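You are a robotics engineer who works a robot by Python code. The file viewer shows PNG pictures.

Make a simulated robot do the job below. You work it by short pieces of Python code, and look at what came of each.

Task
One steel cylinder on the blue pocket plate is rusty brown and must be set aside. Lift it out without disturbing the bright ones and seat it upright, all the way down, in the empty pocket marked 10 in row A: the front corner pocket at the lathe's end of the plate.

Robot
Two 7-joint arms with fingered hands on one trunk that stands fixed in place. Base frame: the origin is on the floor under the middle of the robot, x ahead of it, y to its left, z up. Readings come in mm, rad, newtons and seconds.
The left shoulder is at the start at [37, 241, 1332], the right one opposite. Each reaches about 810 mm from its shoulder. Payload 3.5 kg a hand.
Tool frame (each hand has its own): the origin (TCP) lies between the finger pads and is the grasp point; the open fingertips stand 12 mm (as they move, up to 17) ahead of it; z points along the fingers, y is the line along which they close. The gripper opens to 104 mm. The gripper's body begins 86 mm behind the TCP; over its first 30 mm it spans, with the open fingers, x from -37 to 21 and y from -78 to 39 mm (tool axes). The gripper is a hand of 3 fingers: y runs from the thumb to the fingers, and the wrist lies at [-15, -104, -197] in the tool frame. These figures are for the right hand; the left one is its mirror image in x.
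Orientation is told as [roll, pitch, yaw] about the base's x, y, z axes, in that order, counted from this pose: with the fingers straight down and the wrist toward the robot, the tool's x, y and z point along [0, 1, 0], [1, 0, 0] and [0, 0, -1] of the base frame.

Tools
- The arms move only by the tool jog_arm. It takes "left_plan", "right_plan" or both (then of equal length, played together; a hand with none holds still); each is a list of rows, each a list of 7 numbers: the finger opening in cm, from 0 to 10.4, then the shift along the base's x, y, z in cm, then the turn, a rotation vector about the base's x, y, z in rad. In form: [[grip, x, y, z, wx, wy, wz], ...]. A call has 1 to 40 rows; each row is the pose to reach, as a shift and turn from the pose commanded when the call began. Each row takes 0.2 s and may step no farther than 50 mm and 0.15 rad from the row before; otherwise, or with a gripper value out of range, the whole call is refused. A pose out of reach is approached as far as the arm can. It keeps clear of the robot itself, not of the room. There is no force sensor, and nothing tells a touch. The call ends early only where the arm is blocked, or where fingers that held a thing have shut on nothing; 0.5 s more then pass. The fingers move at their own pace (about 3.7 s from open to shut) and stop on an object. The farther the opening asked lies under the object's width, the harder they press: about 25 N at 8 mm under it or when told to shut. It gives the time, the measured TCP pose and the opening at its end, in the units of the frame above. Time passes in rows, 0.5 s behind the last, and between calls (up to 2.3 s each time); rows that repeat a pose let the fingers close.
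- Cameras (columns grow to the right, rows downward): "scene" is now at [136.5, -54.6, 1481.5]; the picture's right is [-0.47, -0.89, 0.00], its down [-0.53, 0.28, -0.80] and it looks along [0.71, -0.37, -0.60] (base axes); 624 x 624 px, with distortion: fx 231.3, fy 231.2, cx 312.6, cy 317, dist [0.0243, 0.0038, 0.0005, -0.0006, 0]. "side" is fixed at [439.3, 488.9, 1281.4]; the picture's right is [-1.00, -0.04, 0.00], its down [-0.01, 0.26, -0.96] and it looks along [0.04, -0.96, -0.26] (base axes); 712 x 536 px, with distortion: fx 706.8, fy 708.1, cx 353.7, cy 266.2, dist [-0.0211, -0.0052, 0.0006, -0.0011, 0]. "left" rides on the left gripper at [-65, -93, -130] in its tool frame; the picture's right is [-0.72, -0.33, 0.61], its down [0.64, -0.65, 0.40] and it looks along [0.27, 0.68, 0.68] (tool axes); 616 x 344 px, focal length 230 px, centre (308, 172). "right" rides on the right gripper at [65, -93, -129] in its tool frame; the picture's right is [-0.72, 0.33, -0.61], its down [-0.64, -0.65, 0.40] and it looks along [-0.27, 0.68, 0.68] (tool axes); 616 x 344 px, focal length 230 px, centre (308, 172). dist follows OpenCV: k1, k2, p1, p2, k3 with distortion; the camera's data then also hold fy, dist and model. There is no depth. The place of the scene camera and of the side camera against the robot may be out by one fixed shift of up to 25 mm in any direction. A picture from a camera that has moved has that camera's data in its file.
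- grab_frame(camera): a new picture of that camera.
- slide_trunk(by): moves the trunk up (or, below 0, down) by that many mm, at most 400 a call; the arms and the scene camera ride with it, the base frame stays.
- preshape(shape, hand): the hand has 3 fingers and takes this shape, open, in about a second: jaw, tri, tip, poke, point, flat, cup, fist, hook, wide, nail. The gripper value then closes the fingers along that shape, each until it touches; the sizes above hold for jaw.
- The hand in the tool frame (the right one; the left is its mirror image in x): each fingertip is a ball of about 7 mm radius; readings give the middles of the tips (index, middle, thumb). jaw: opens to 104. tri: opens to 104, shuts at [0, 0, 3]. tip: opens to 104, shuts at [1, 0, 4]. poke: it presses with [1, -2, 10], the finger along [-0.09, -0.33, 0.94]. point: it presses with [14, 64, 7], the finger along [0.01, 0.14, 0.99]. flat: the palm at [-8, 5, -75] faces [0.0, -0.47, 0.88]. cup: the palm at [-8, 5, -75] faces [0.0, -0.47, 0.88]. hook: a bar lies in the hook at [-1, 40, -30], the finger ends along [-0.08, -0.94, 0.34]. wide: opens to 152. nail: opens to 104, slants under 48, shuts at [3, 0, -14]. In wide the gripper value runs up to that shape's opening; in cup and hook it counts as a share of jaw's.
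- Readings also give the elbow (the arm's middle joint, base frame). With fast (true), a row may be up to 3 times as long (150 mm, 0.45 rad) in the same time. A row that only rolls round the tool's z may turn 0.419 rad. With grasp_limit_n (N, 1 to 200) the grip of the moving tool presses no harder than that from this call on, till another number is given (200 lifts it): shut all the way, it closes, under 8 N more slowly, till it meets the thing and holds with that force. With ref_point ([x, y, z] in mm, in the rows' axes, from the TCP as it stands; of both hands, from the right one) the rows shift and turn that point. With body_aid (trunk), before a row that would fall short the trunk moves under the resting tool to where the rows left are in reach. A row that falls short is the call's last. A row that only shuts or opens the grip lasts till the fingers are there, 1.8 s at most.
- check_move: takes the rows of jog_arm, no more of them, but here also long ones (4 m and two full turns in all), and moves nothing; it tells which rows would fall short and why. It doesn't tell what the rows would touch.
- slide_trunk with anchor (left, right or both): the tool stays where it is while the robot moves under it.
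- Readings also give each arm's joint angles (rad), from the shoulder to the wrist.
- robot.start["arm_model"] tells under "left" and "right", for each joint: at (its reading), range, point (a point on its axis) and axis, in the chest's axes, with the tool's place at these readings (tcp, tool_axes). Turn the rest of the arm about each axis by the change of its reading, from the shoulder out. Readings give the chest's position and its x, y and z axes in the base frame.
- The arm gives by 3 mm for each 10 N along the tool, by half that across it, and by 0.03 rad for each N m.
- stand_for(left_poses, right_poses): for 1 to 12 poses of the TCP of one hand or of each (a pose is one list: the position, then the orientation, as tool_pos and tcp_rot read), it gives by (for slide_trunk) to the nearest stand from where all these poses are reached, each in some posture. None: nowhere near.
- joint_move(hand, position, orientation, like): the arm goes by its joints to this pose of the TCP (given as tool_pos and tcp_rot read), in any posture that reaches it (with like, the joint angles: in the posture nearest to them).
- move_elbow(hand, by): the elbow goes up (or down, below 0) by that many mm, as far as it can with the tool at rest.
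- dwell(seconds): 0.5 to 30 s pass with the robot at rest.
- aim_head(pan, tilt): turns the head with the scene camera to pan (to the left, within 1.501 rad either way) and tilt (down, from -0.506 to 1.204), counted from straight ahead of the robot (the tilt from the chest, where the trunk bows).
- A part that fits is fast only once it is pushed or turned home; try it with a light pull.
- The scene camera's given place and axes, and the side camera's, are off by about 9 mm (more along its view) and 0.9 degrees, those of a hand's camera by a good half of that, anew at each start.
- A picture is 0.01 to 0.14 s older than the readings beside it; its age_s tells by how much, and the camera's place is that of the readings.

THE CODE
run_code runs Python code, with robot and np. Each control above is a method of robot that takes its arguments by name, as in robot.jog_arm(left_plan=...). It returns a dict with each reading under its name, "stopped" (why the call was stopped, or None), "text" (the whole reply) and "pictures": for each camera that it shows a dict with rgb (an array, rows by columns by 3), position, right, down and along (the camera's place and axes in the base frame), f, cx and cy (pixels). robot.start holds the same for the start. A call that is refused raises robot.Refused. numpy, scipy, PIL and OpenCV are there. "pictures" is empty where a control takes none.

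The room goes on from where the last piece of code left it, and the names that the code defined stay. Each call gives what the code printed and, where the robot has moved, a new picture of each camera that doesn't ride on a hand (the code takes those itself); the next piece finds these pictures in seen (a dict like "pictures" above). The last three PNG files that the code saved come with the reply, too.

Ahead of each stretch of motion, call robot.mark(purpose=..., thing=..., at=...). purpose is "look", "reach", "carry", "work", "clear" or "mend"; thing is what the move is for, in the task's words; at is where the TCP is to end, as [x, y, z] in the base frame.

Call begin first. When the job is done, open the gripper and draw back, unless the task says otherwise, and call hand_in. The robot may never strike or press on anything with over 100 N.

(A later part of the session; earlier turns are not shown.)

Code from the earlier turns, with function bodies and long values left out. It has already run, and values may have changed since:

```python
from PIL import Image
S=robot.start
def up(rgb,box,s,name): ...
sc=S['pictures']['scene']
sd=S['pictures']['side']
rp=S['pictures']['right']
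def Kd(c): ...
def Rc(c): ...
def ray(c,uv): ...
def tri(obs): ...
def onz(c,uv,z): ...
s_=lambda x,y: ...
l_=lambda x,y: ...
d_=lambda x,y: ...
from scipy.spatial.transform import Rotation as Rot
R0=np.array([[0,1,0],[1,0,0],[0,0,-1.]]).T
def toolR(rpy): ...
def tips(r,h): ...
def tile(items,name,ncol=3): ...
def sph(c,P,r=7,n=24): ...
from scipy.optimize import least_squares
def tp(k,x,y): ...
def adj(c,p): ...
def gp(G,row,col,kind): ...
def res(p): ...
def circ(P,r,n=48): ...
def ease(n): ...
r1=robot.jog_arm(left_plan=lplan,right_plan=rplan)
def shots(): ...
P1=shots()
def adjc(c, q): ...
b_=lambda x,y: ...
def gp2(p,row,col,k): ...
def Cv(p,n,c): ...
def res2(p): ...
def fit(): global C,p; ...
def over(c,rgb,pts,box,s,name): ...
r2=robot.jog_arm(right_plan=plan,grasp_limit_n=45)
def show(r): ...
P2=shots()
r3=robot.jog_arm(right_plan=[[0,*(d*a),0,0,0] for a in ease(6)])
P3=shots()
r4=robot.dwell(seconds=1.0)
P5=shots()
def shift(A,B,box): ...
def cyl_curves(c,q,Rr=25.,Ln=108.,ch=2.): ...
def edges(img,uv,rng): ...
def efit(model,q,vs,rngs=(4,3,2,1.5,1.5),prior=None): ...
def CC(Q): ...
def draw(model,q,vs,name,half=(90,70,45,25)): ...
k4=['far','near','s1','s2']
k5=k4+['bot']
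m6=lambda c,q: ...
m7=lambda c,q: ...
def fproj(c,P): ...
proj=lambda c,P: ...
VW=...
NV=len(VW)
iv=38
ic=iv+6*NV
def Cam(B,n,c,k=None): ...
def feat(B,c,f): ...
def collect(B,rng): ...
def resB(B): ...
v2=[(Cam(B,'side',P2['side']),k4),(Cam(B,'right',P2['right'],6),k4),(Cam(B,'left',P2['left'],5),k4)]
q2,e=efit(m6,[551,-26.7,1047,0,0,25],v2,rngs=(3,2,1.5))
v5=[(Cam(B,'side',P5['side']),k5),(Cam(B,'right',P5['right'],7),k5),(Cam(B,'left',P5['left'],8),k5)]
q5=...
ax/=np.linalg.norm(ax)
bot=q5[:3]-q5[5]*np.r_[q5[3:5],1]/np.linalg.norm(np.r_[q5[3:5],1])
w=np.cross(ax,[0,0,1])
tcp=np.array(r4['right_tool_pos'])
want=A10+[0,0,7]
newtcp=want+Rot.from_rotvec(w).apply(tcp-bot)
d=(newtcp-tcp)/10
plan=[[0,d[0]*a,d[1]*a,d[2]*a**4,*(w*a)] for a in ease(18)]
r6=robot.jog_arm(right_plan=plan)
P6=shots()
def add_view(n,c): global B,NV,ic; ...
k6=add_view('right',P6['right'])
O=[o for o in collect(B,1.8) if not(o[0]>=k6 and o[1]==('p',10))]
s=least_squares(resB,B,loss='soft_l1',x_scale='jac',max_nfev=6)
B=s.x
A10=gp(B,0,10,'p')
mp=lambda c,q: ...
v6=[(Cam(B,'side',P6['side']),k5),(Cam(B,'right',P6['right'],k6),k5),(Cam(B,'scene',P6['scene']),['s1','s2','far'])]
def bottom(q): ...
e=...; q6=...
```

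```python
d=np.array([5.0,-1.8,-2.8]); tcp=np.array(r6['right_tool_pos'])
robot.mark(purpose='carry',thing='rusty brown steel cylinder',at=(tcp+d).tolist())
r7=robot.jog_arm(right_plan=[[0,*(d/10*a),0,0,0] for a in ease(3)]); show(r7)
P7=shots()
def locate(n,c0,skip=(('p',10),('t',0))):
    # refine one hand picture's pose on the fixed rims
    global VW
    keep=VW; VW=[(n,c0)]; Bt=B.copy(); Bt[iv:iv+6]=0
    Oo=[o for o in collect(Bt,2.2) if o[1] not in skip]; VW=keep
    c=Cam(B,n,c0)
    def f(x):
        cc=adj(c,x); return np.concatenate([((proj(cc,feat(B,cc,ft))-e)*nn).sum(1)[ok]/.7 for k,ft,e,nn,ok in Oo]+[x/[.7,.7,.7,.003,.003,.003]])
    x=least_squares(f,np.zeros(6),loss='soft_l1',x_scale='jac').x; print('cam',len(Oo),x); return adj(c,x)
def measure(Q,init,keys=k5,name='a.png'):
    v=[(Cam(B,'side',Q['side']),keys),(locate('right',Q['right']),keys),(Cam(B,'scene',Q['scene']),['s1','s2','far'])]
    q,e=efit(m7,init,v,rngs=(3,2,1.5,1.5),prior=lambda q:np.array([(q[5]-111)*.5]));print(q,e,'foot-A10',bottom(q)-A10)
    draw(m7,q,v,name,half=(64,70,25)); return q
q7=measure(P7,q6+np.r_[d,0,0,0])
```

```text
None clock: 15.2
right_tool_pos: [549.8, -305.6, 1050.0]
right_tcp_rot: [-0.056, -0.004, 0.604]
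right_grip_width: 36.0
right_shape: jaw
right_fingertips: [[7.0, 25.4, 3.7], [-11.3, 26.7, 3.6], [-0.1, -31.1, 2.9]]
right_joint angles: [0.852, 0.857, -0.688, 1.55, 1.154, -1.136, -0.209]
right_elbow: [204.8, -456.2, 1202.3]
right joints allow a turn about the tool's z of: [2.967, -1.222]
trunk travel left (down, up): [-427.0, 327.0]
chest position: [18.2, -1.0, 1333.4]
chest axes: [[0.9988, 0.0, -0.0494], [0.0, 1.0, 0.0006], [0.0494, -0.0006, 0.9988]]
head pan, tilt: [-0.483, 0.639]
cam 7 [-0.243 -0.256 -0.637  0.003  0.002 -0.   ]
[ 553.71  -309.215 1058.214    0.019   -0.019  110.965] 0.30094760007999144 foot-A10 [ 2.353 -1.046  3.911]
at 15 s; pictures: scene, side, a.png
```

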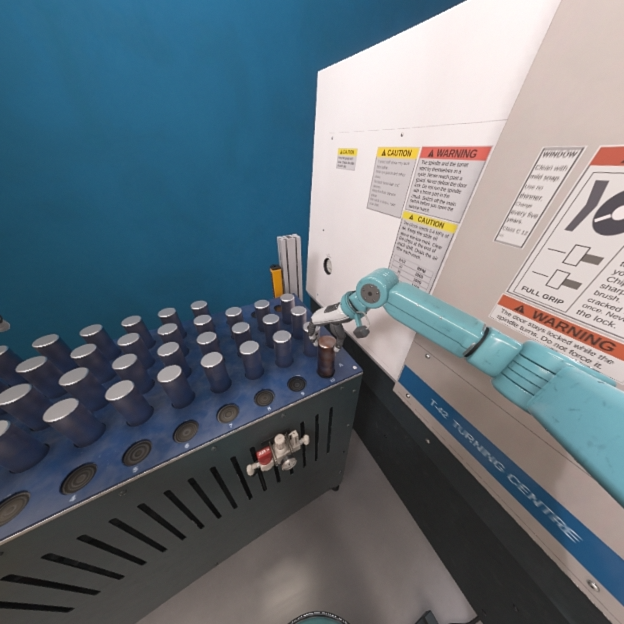

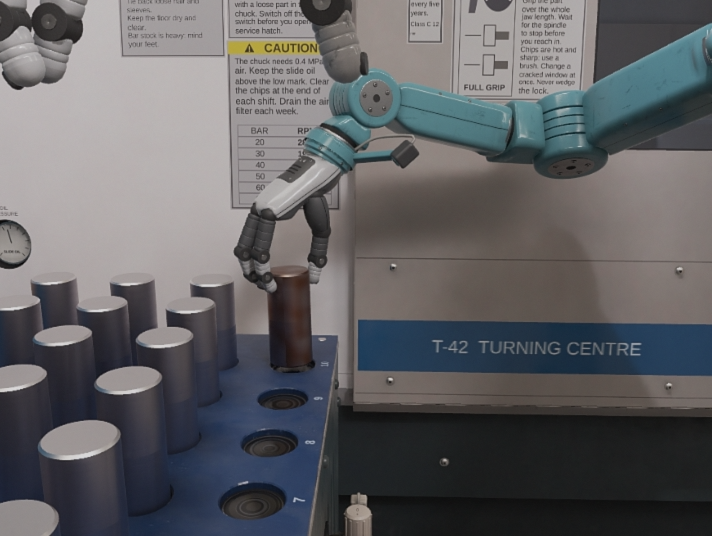

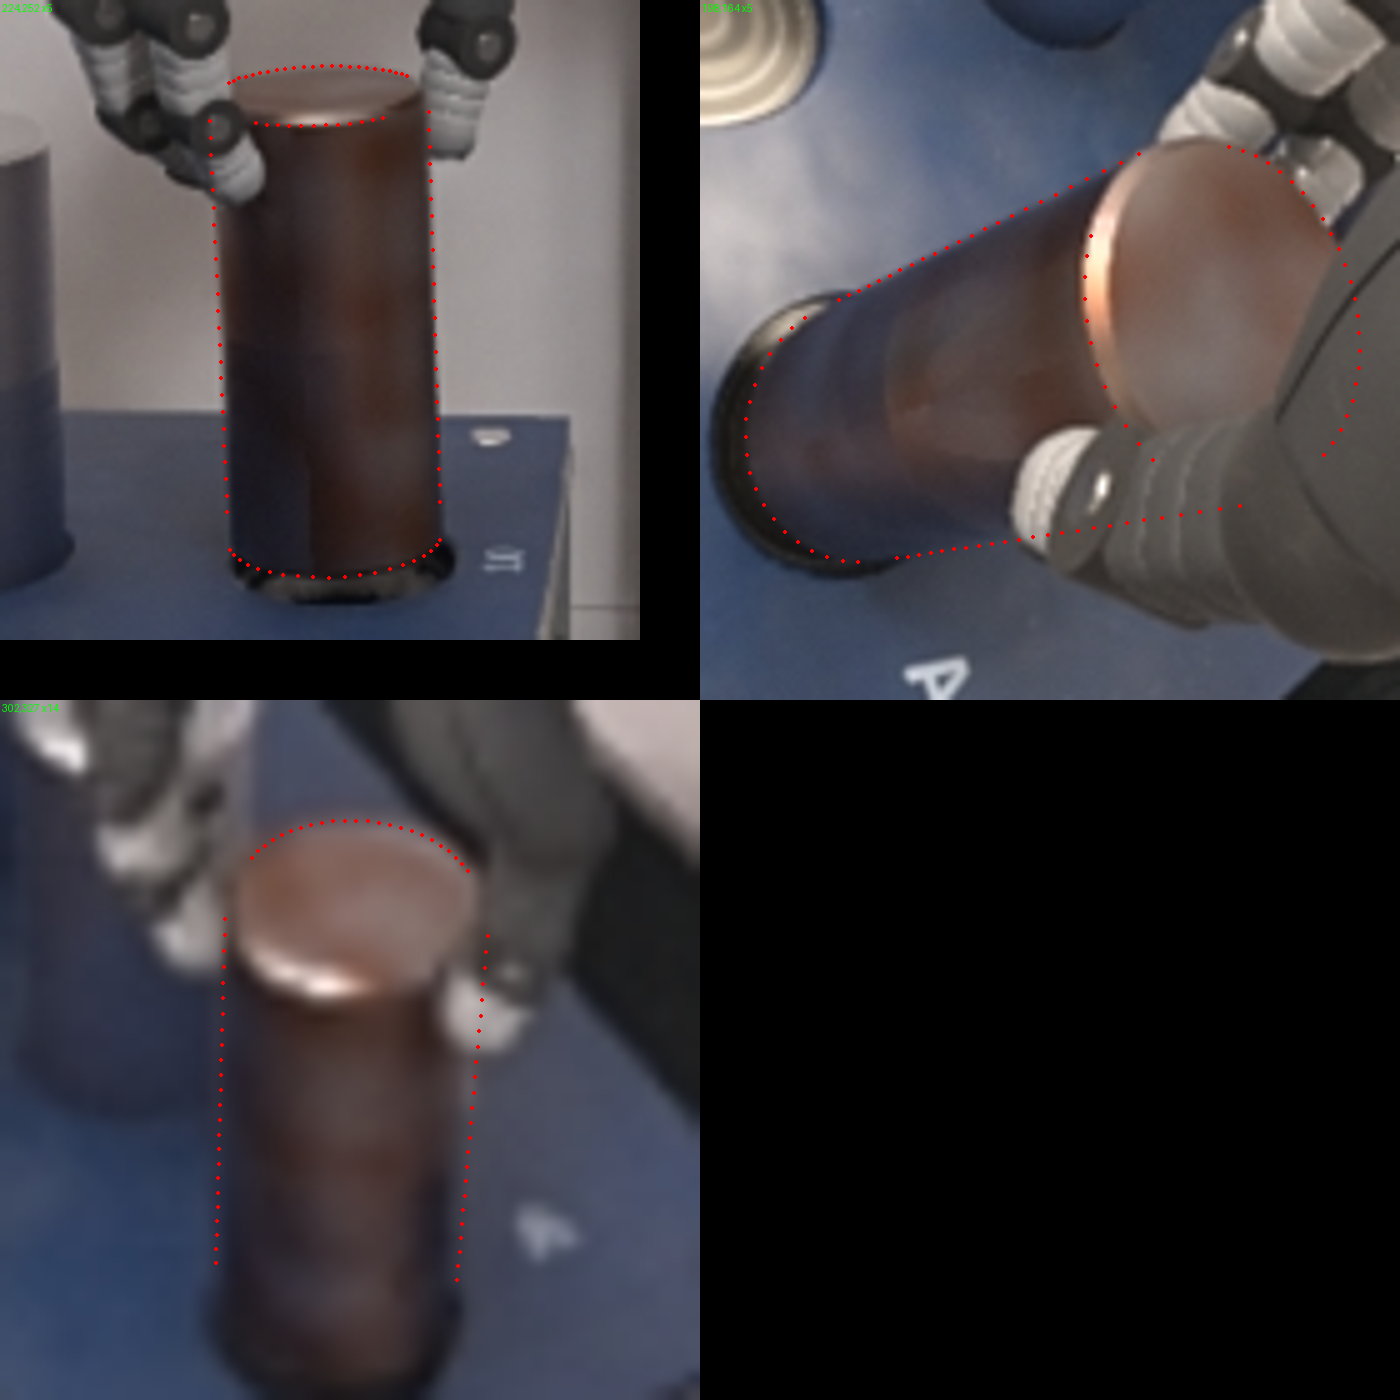

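```python
P8=shots(); print([ (n,P8[n].get('age_s')) for n in P8],P8['right']['position'],P7['right']['position'],P6['right']['position'])
q8=measure(P8,q7)
```

```text
[('right', 0.038), ('side', 0.069), ('scene', 0.042), ('left', 0.04)] [ 432.1 -297.4 1176.1] [ 432.1 -297.4 1176.1] [ 425.8 -296.3 1178.8]
cam 8 [-0.144 -0.099 -0.898  0.002  0.001 -0.   ]
[ 553.72  -309.217 1058.236    0.018   -0.019  110.625] 0.3066084712643372 foot-A10 [ 2.487 -1.034  4.27 ]
at 15 s; pictures: a.png
```

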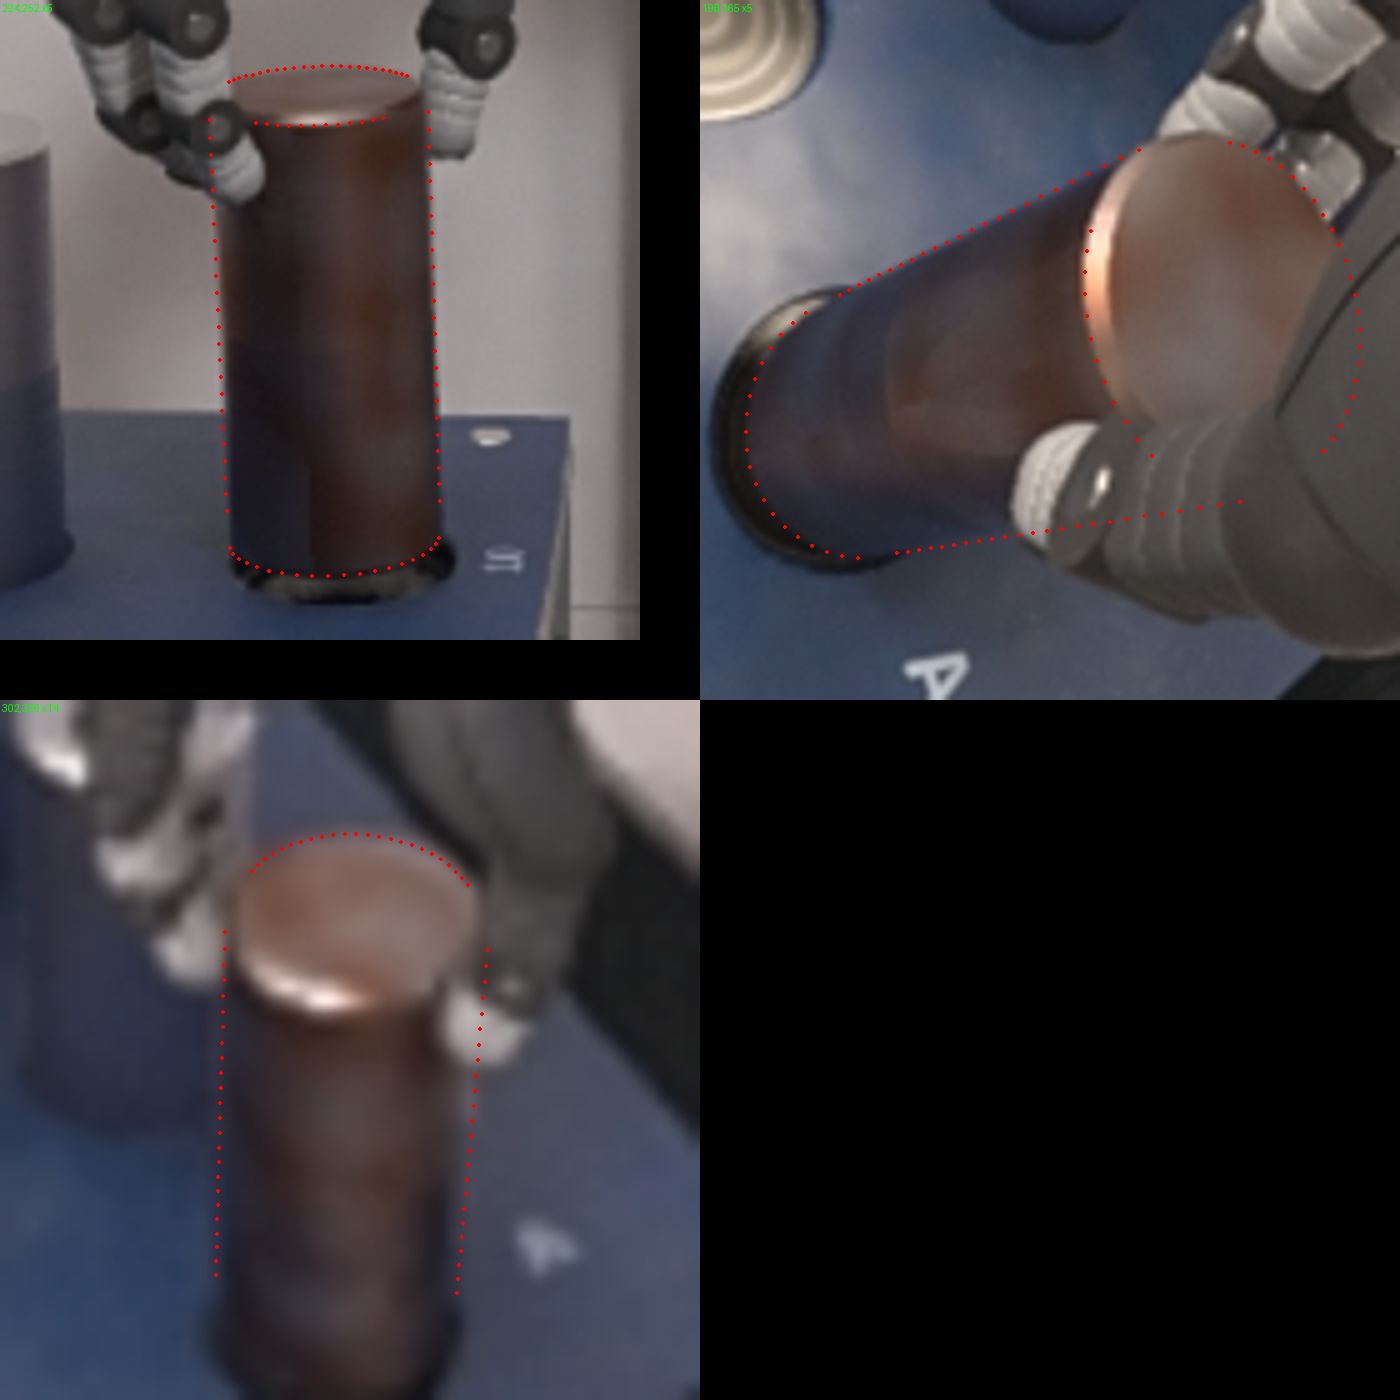

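```python
Rt=toolR(S['right_tcp_rot']); Rcam=Rt.T@Rc(rp).T; tcam=Rt.T@(rp['position']-np.array(S['right_tool_pos']))
def tcp_of(c):
    R=Rc(c).T@np.linalg.inv(Rcam); return c['position']-R@tcam, Rot.from_matrix(R@R0.T).as_euler('xyz')
for nm,Q,r in(('1',P1,r1),('2',P2,r2),('3',P3,r3),('5',P5,r4),('6',P6,r6),('7',P7,r7)):
    print(nm,*tcp_of(Q['right']),r['right_tool_pos'],r['right_tcp_rot'],r['clock'])
g_=robot.grab_frame(camera='right');print({k:v for k,v in g_.items() if k!='pictures'})
print(r7['pictures'].keys())
if 'side' in r7['pictures']:
    for r,Q in((r6,P6),(r7,P7)):
        print(shift(r['pictures']['side']['rgb'],Q['side']['rgb'],(262,165,320,215)))
```

```text
1 [ 551.062  -26.191 1077.53 ] [-0.003 -0.002  0.601] [551.3, -25.8, 1079.0] [-0.002, 0.001, 0.6] 3.7
2 [ 550.471  -25.696 1028.561] [-0.001 -0.002  0.6  ] [550.0, -25.6, 1028.3] [-0.001, 0.001, 0.6] 7.2
3 [ 552.544  -24.245 1058.742] [ 0.001 -0.002  0.6  ] [550.7, -25.6, 1059.8] [0.001, -0.001, 0.598] 9.3
5 [ 552.516  -24.231 1058.511] [ 0.001 -0.002  0.6  ] [550.6, -25.6, 1059.6] [0.001, 0.001, 0.601] 10.3
6 [ 547.059 -303.008 1053.262] [-0.057 -0.009  0.604] [546.6, -303.5, 1053.1] [-0.056, -0.007, 0.604] 14.3
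7 [ 553.195 -304.622 1050.422] [-0.059 -0.006  0.603] [549.8, -305.6, 1050.0] [-0.056, -0.004, 0.604] 15.2
{'stopped': None, 'text': 'taken', 'taken': ''}
dict_keys([])
at 15 s; pictures: none, as the robot has not moved
```

```python
tcp=tcp_of(P8['right'])[0]
rows=[(-1.0,.5,-.5),(-1.7,.8,-1.5),(-1.8,.8,-3),(-1.8,.8,-5),(-2.0,1.0,-7.5),(-2.6,1.5,-10),(-3.3,2.2,-12.5),(-3.7,2.6,-14.5)]
robot.mark(purpose='carry',thing='rusty brown steel cylinder',at=(tcp+rows[-1]).tolist())
r9=robot.jog_arm(right_plan=[[0,*(np.array(a)/10),0,0,0] for a in rows]); show(r9)
P9=shots(); print(tcp_of(P9['right']))
q9=measure(P9,[550,-306.5,1047,0,0,111],keys=k4)
up(P9['side']['rgb'],(180,240,350,400),6,'b.png')
```

```text
None clock: 17.1
right_tool_pos: [547.1, -302.6, 1038.3]
right_tcp_rot: [-0.059, -0.008, 0.604]
right_grip_width: 36.1
right_shape: jaw
right_fingertips: [[7.0, 25.4, 3.7], [-11.3, 26.7, 3.6], [1.1, -30.6, 3.4]]
right_joint angles: [0.822, 0.859, -0.691, 1.562, 1.138, -1.11, -0.201]
right_elbow: [199.9, -457.9, 1194.1]
right joints allow a turn about the tool's z of: [2.967, -1.396]
trunk travel left (down, up): [-427.0, 327.0]
chest position: [18.5, -0.1, 1334.1]
chest axes: [[0.9988, 0.0, -0.0489], [0.0, 1.0, 0.0004], [0.0489, -0.0004, 0.9988]]
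head pan, tilt: [-0.483, 0.639]
(array([ 548.544, -302.465, 1039.75 ]), array([-0.059, -0.009,  0.604]))
cam 9 [ 0.762  0.756 -1.689  0.001 -0.    -0.   ]
[ 549.827 -306.151 1047.251    0.012   -0.007  111.   ] 0.19781492107268703 foot-A10 [-0.707  0.778 -7.118]
at 17 s; pictures: scene, side, a.png, b.png
```

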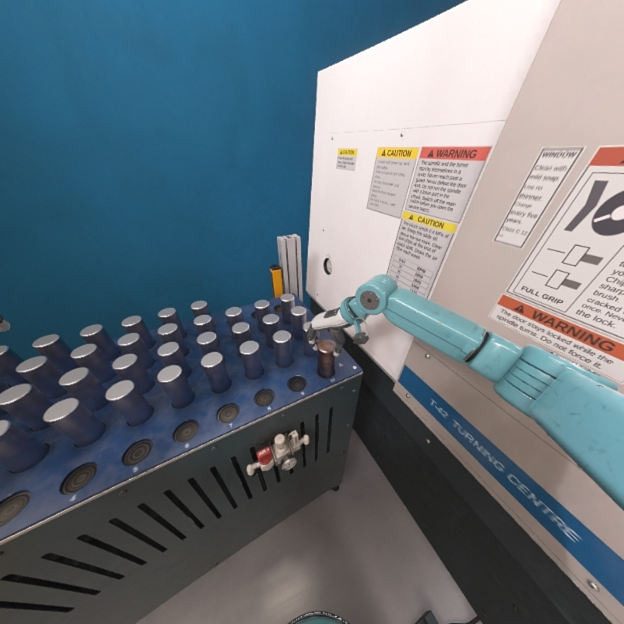

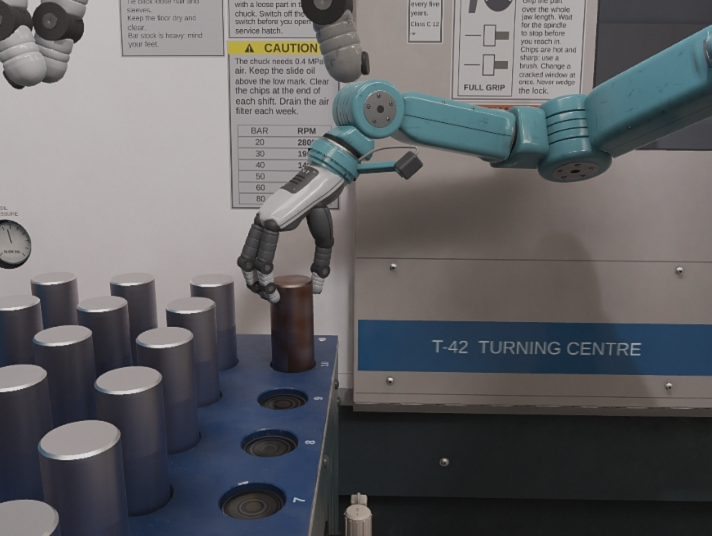

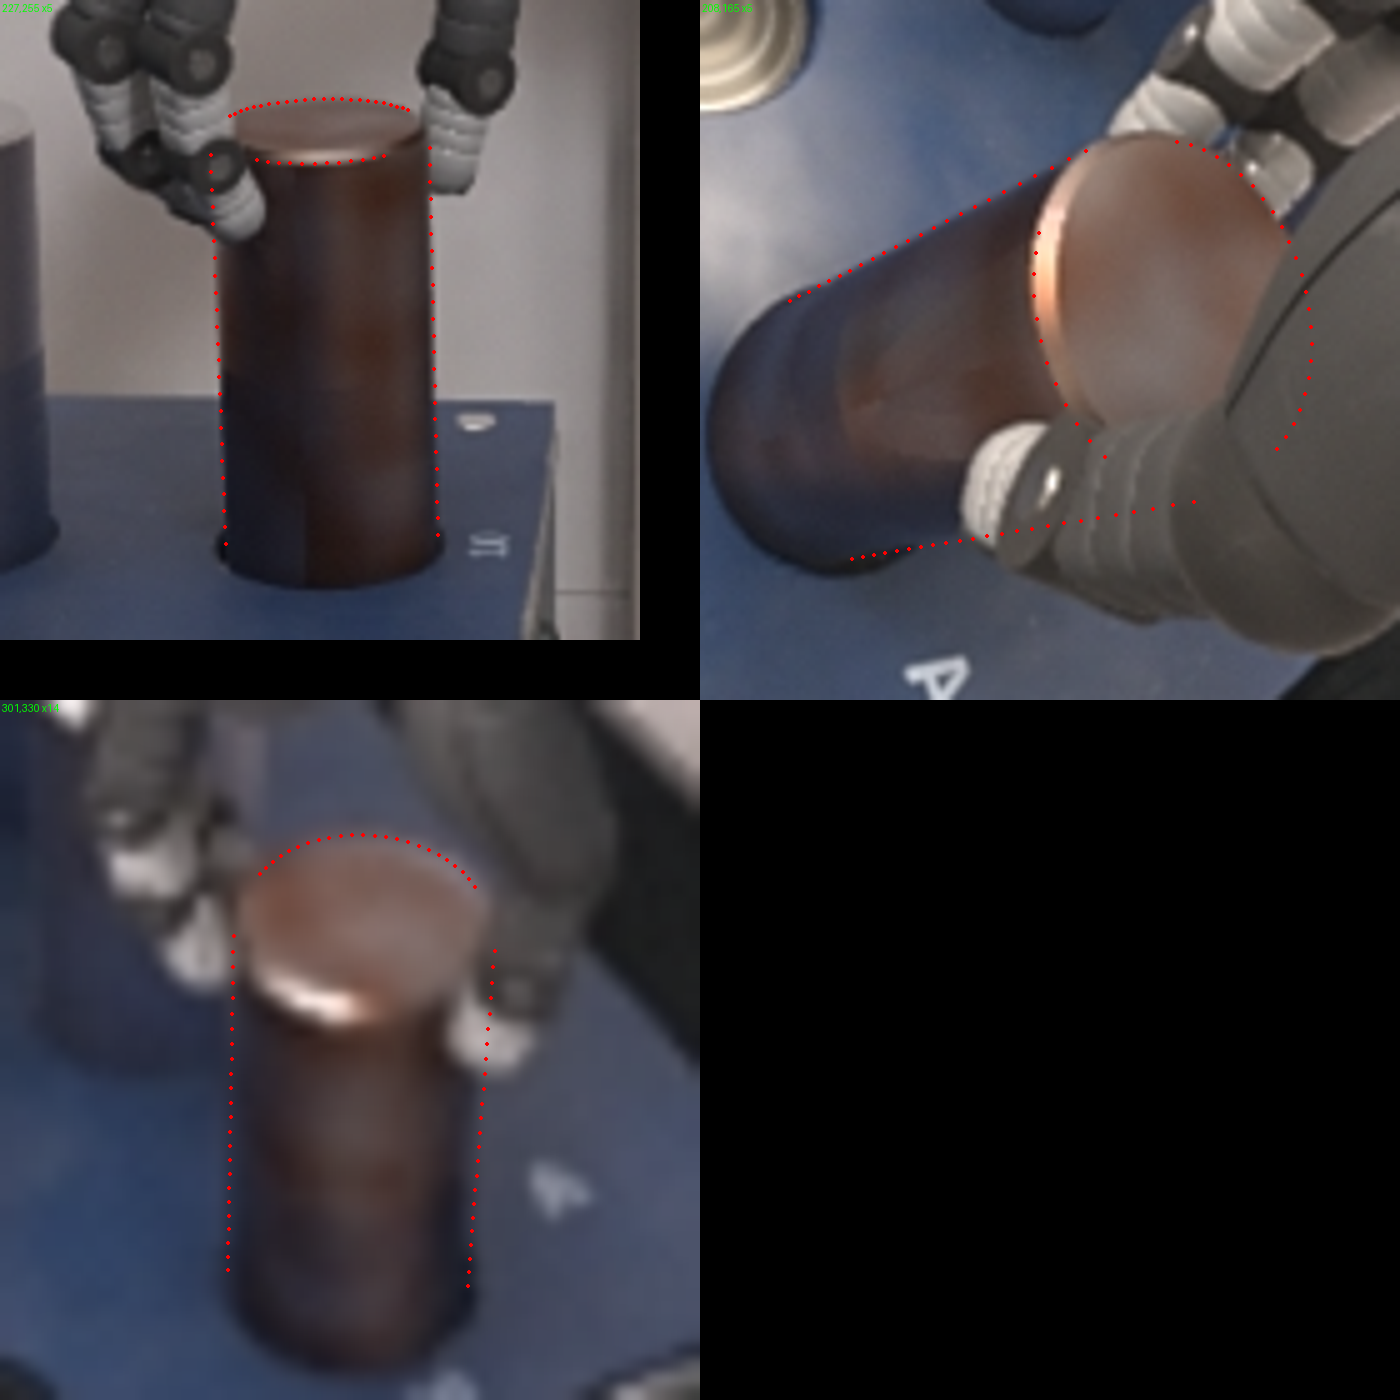

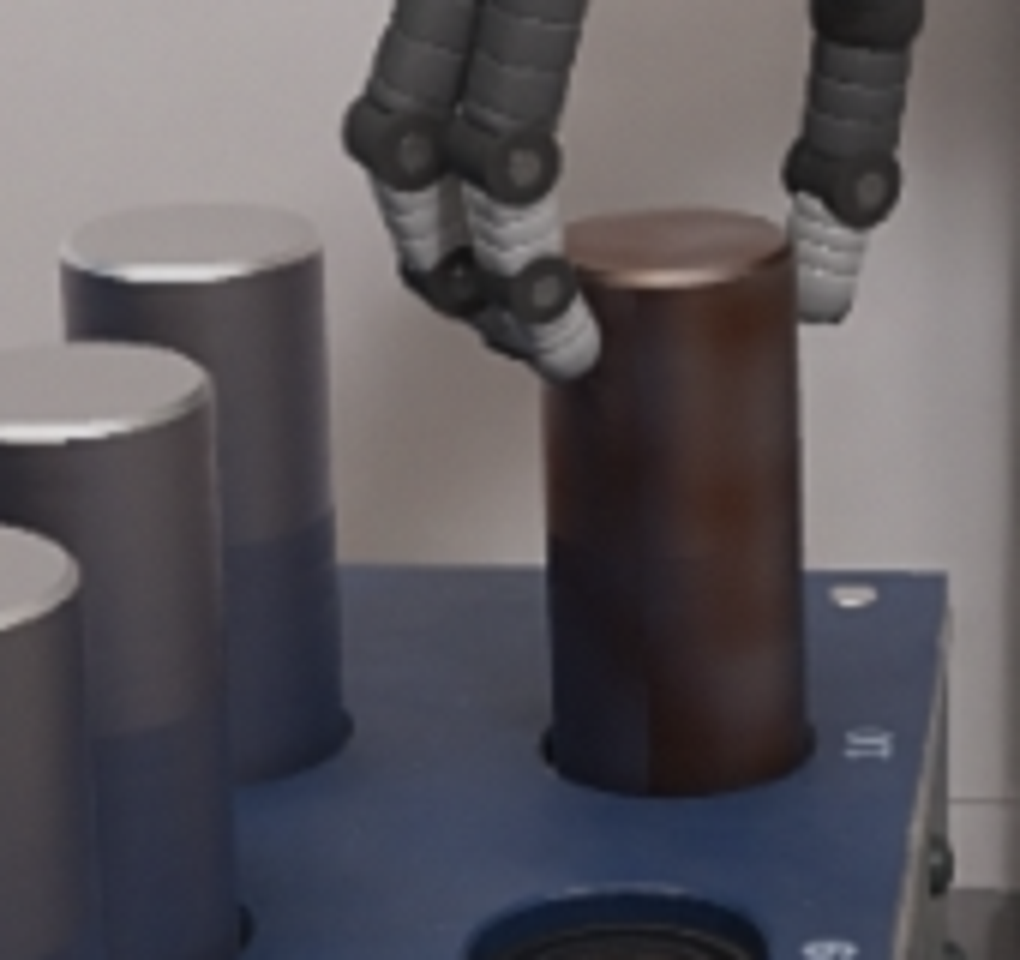

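```python
tcp=np.array(r9['right_tool_pos'])
robot.mark(purpose='clear',thing='rusty brown steel cylinder',at=(tcp+[-60,0,130]).tolist())
r10=robot.jog_arm(right_plan=[[7.0,0,0,0,0,0,0]]); show(r10)
if r10['right_grip_width']>62:
    e=ease(9)
    plan=[[7.0 if a<.25 else 10.4,-6*max(0,(a-.25)/.75)**1.5,0,13*a,0,0,0] for a in e]
    r11=robot.jog_arm(right_plan=plan); show(r11)
P11=shots()
q11=measure(P11,[549,-306,1047,0,0,111],keys=k4)
up(P11['right']['rgb'],(0,0,616,344),2,'b.png')
out=Image.new('RGB',(1500,600))
for k,Q in enumerate((sd,P11['side'])): out.paste(Image.fromarray(Q['rgb']).crop((0,236,375,536)).resize((750,600),Image.BICUBIC),(750*k,0))
out.save('c.png')
```

```text
None clock: 19.2
right_tool_pos: [548.0, -303.5, 1036.4]
right_tcp_rot: [-0.059, -0.005, 0.601]
right_grip_width: 72.0
right_shape: jaw
right_fingertips: [[6.3, 41.9, 5.0], [-11.1, 41.6, 4.1], [0.3, -43.7, 2.8]]
right_joint angles: [0.822, 0.853, -0.693, 1.548, 1.138, -1.107, -0.209]
right_elbow: [202.2, -454.0, 1193.7]
right joints allow a turn about the tool's z of: [2.967, -1.222]
trunk travel left (down, up): [-427.0, 327.0]
chest position: [17.8, -0.7, 1334.5]
chest axes: [[0.9988, 0.0, -0.0482], [0.0, 1.0, 0.0], [0.0482, 0.0, 0.9988]]
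head pan, tilt: [-0.483, 0.639]
None clock: 21.4
right_tool_pos: [487.4, -302.3, 1167.4]
right_tcp_rot: [-0.062, -0.007, 0.602]
right_grip_width: 95.7
right_shape: jaw
right_fingertips: [[5.8, 58.5, 2.8], [-11.6, 58.9, 3.7], [0.2, -58.9, 0.6]]
right_joint angles: [0.939, 1.037, -0.569, 1.888, 1.29, -1.381, 0.002]
right_elbow: [182.2, -495.1, 1247.5]
right joints allow a turn about the tool's z of: [2.967, -2.793]
trunk travel left (down, up): [-427.0, 327.0]
chest position: [17.7, -0.7, 1334.5]
chest axes: [[0.9988, 0.0, -0.0482], [0.0, 1.0, 0.0], [0.0482, 0.0, 0.9988]]
head pan, tilt: [-0.483, 0.639]
cam 18 [-0.229 -0.045 -0.377  0.003  0.004 -0.001]
[ 548.961 -305.457 1047.122    0.004   -0.002  111.   ] 0.20292472321508 foot-A10 [-0.648  0.812 -7.255]
at 22 s; pictures: scene, side, a.png, b.png, c.png
```

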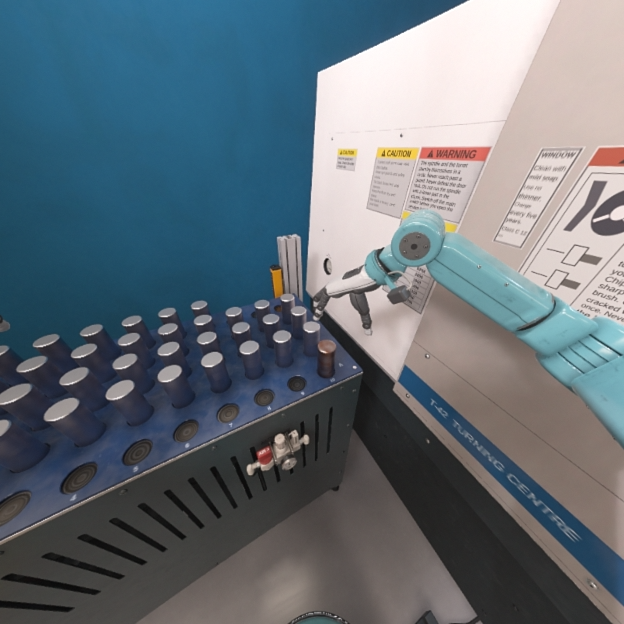

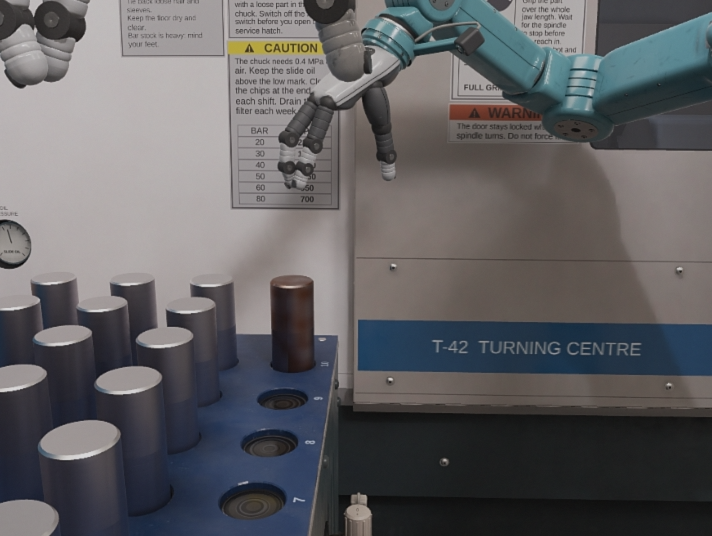

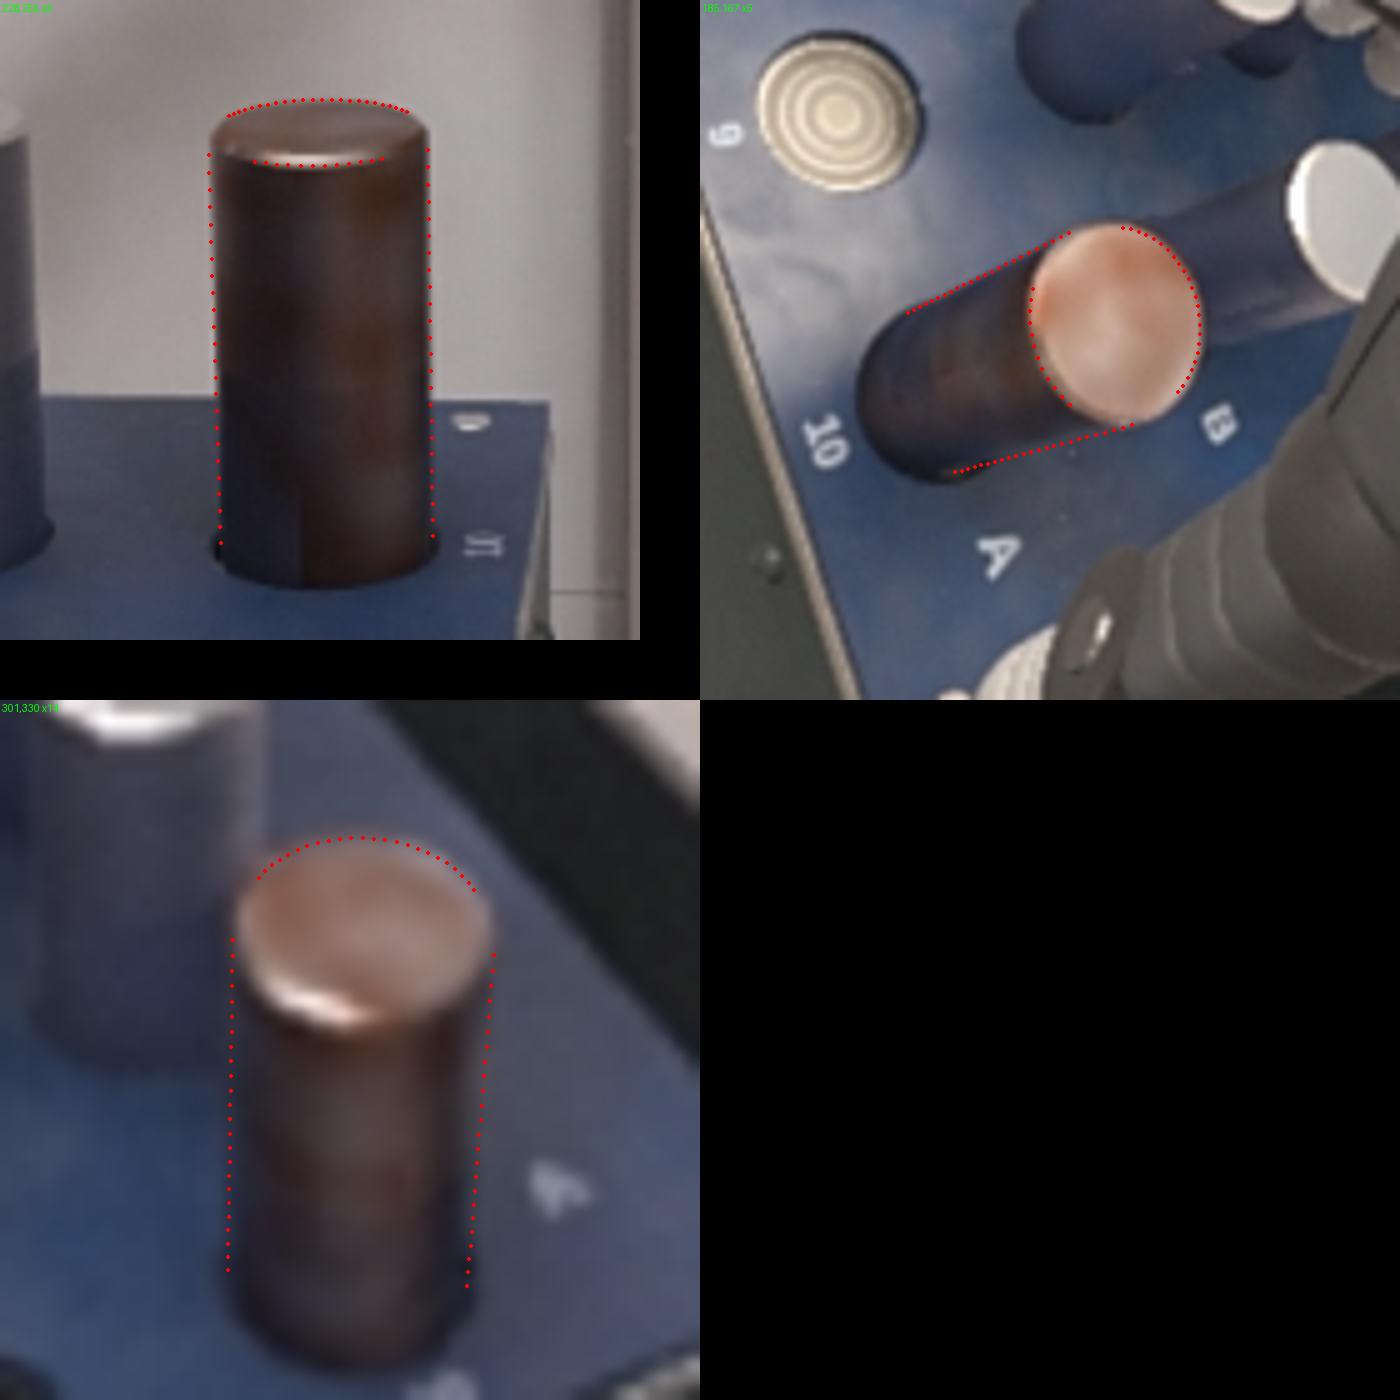

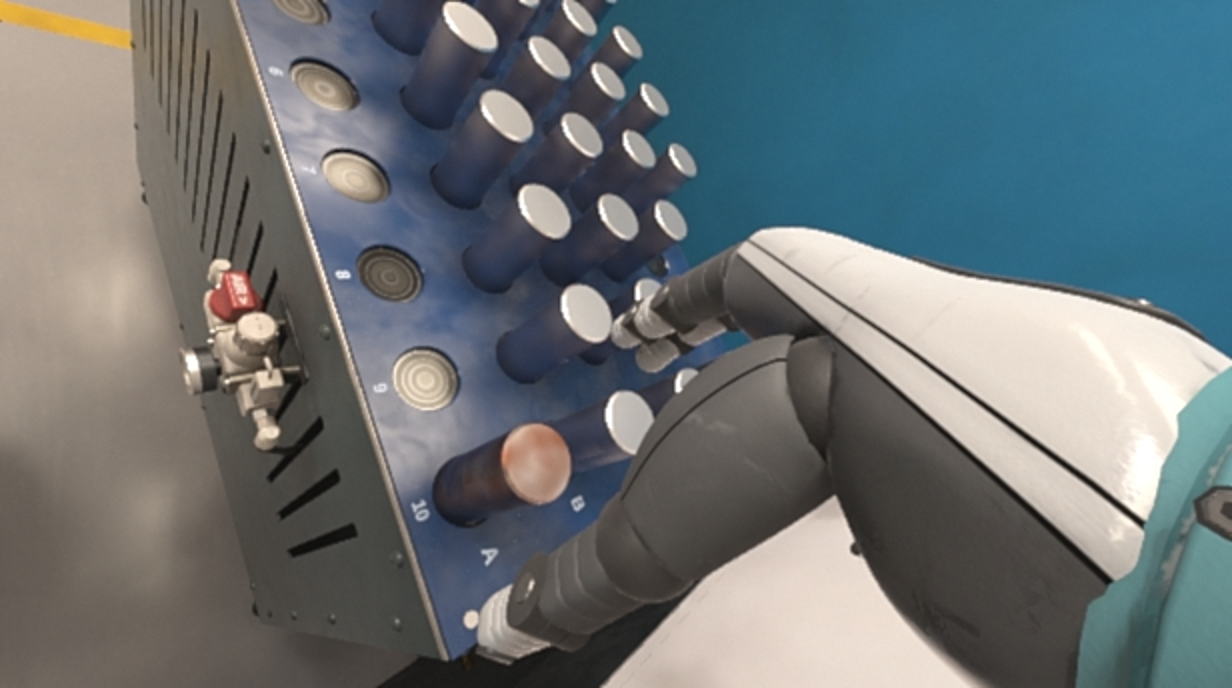

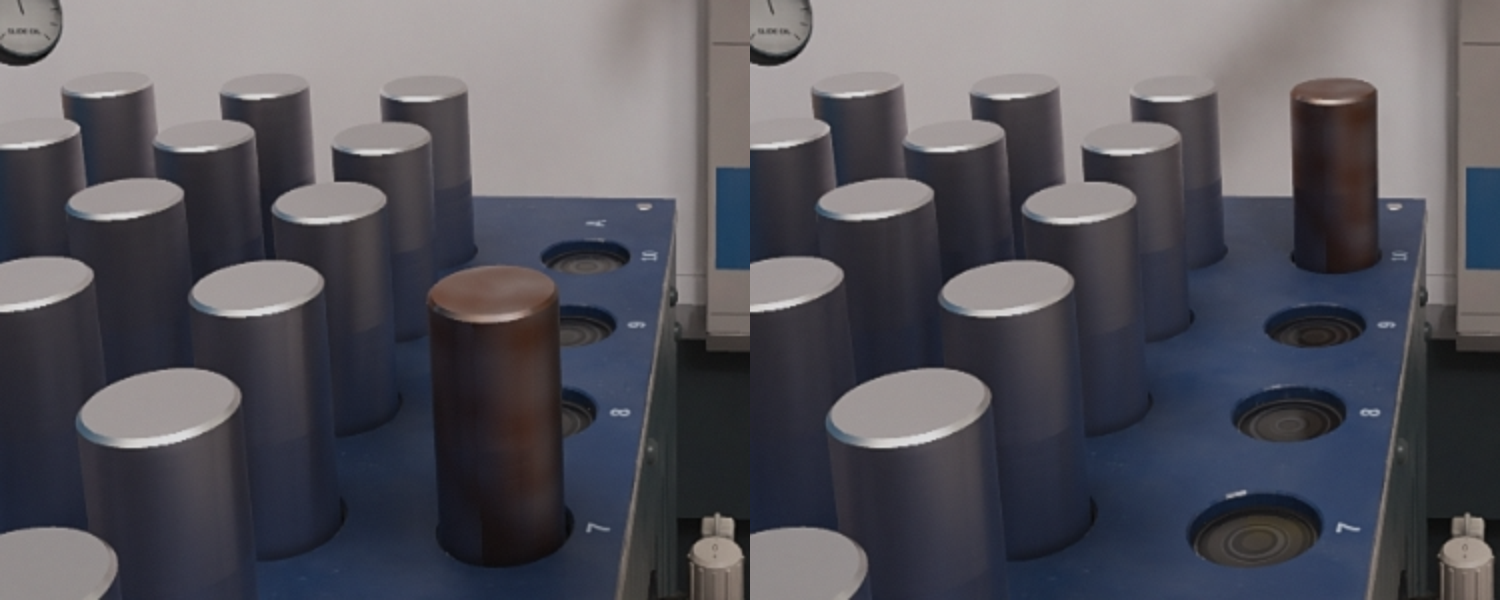

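Request:
hand_in()

```text
Handed in.
```

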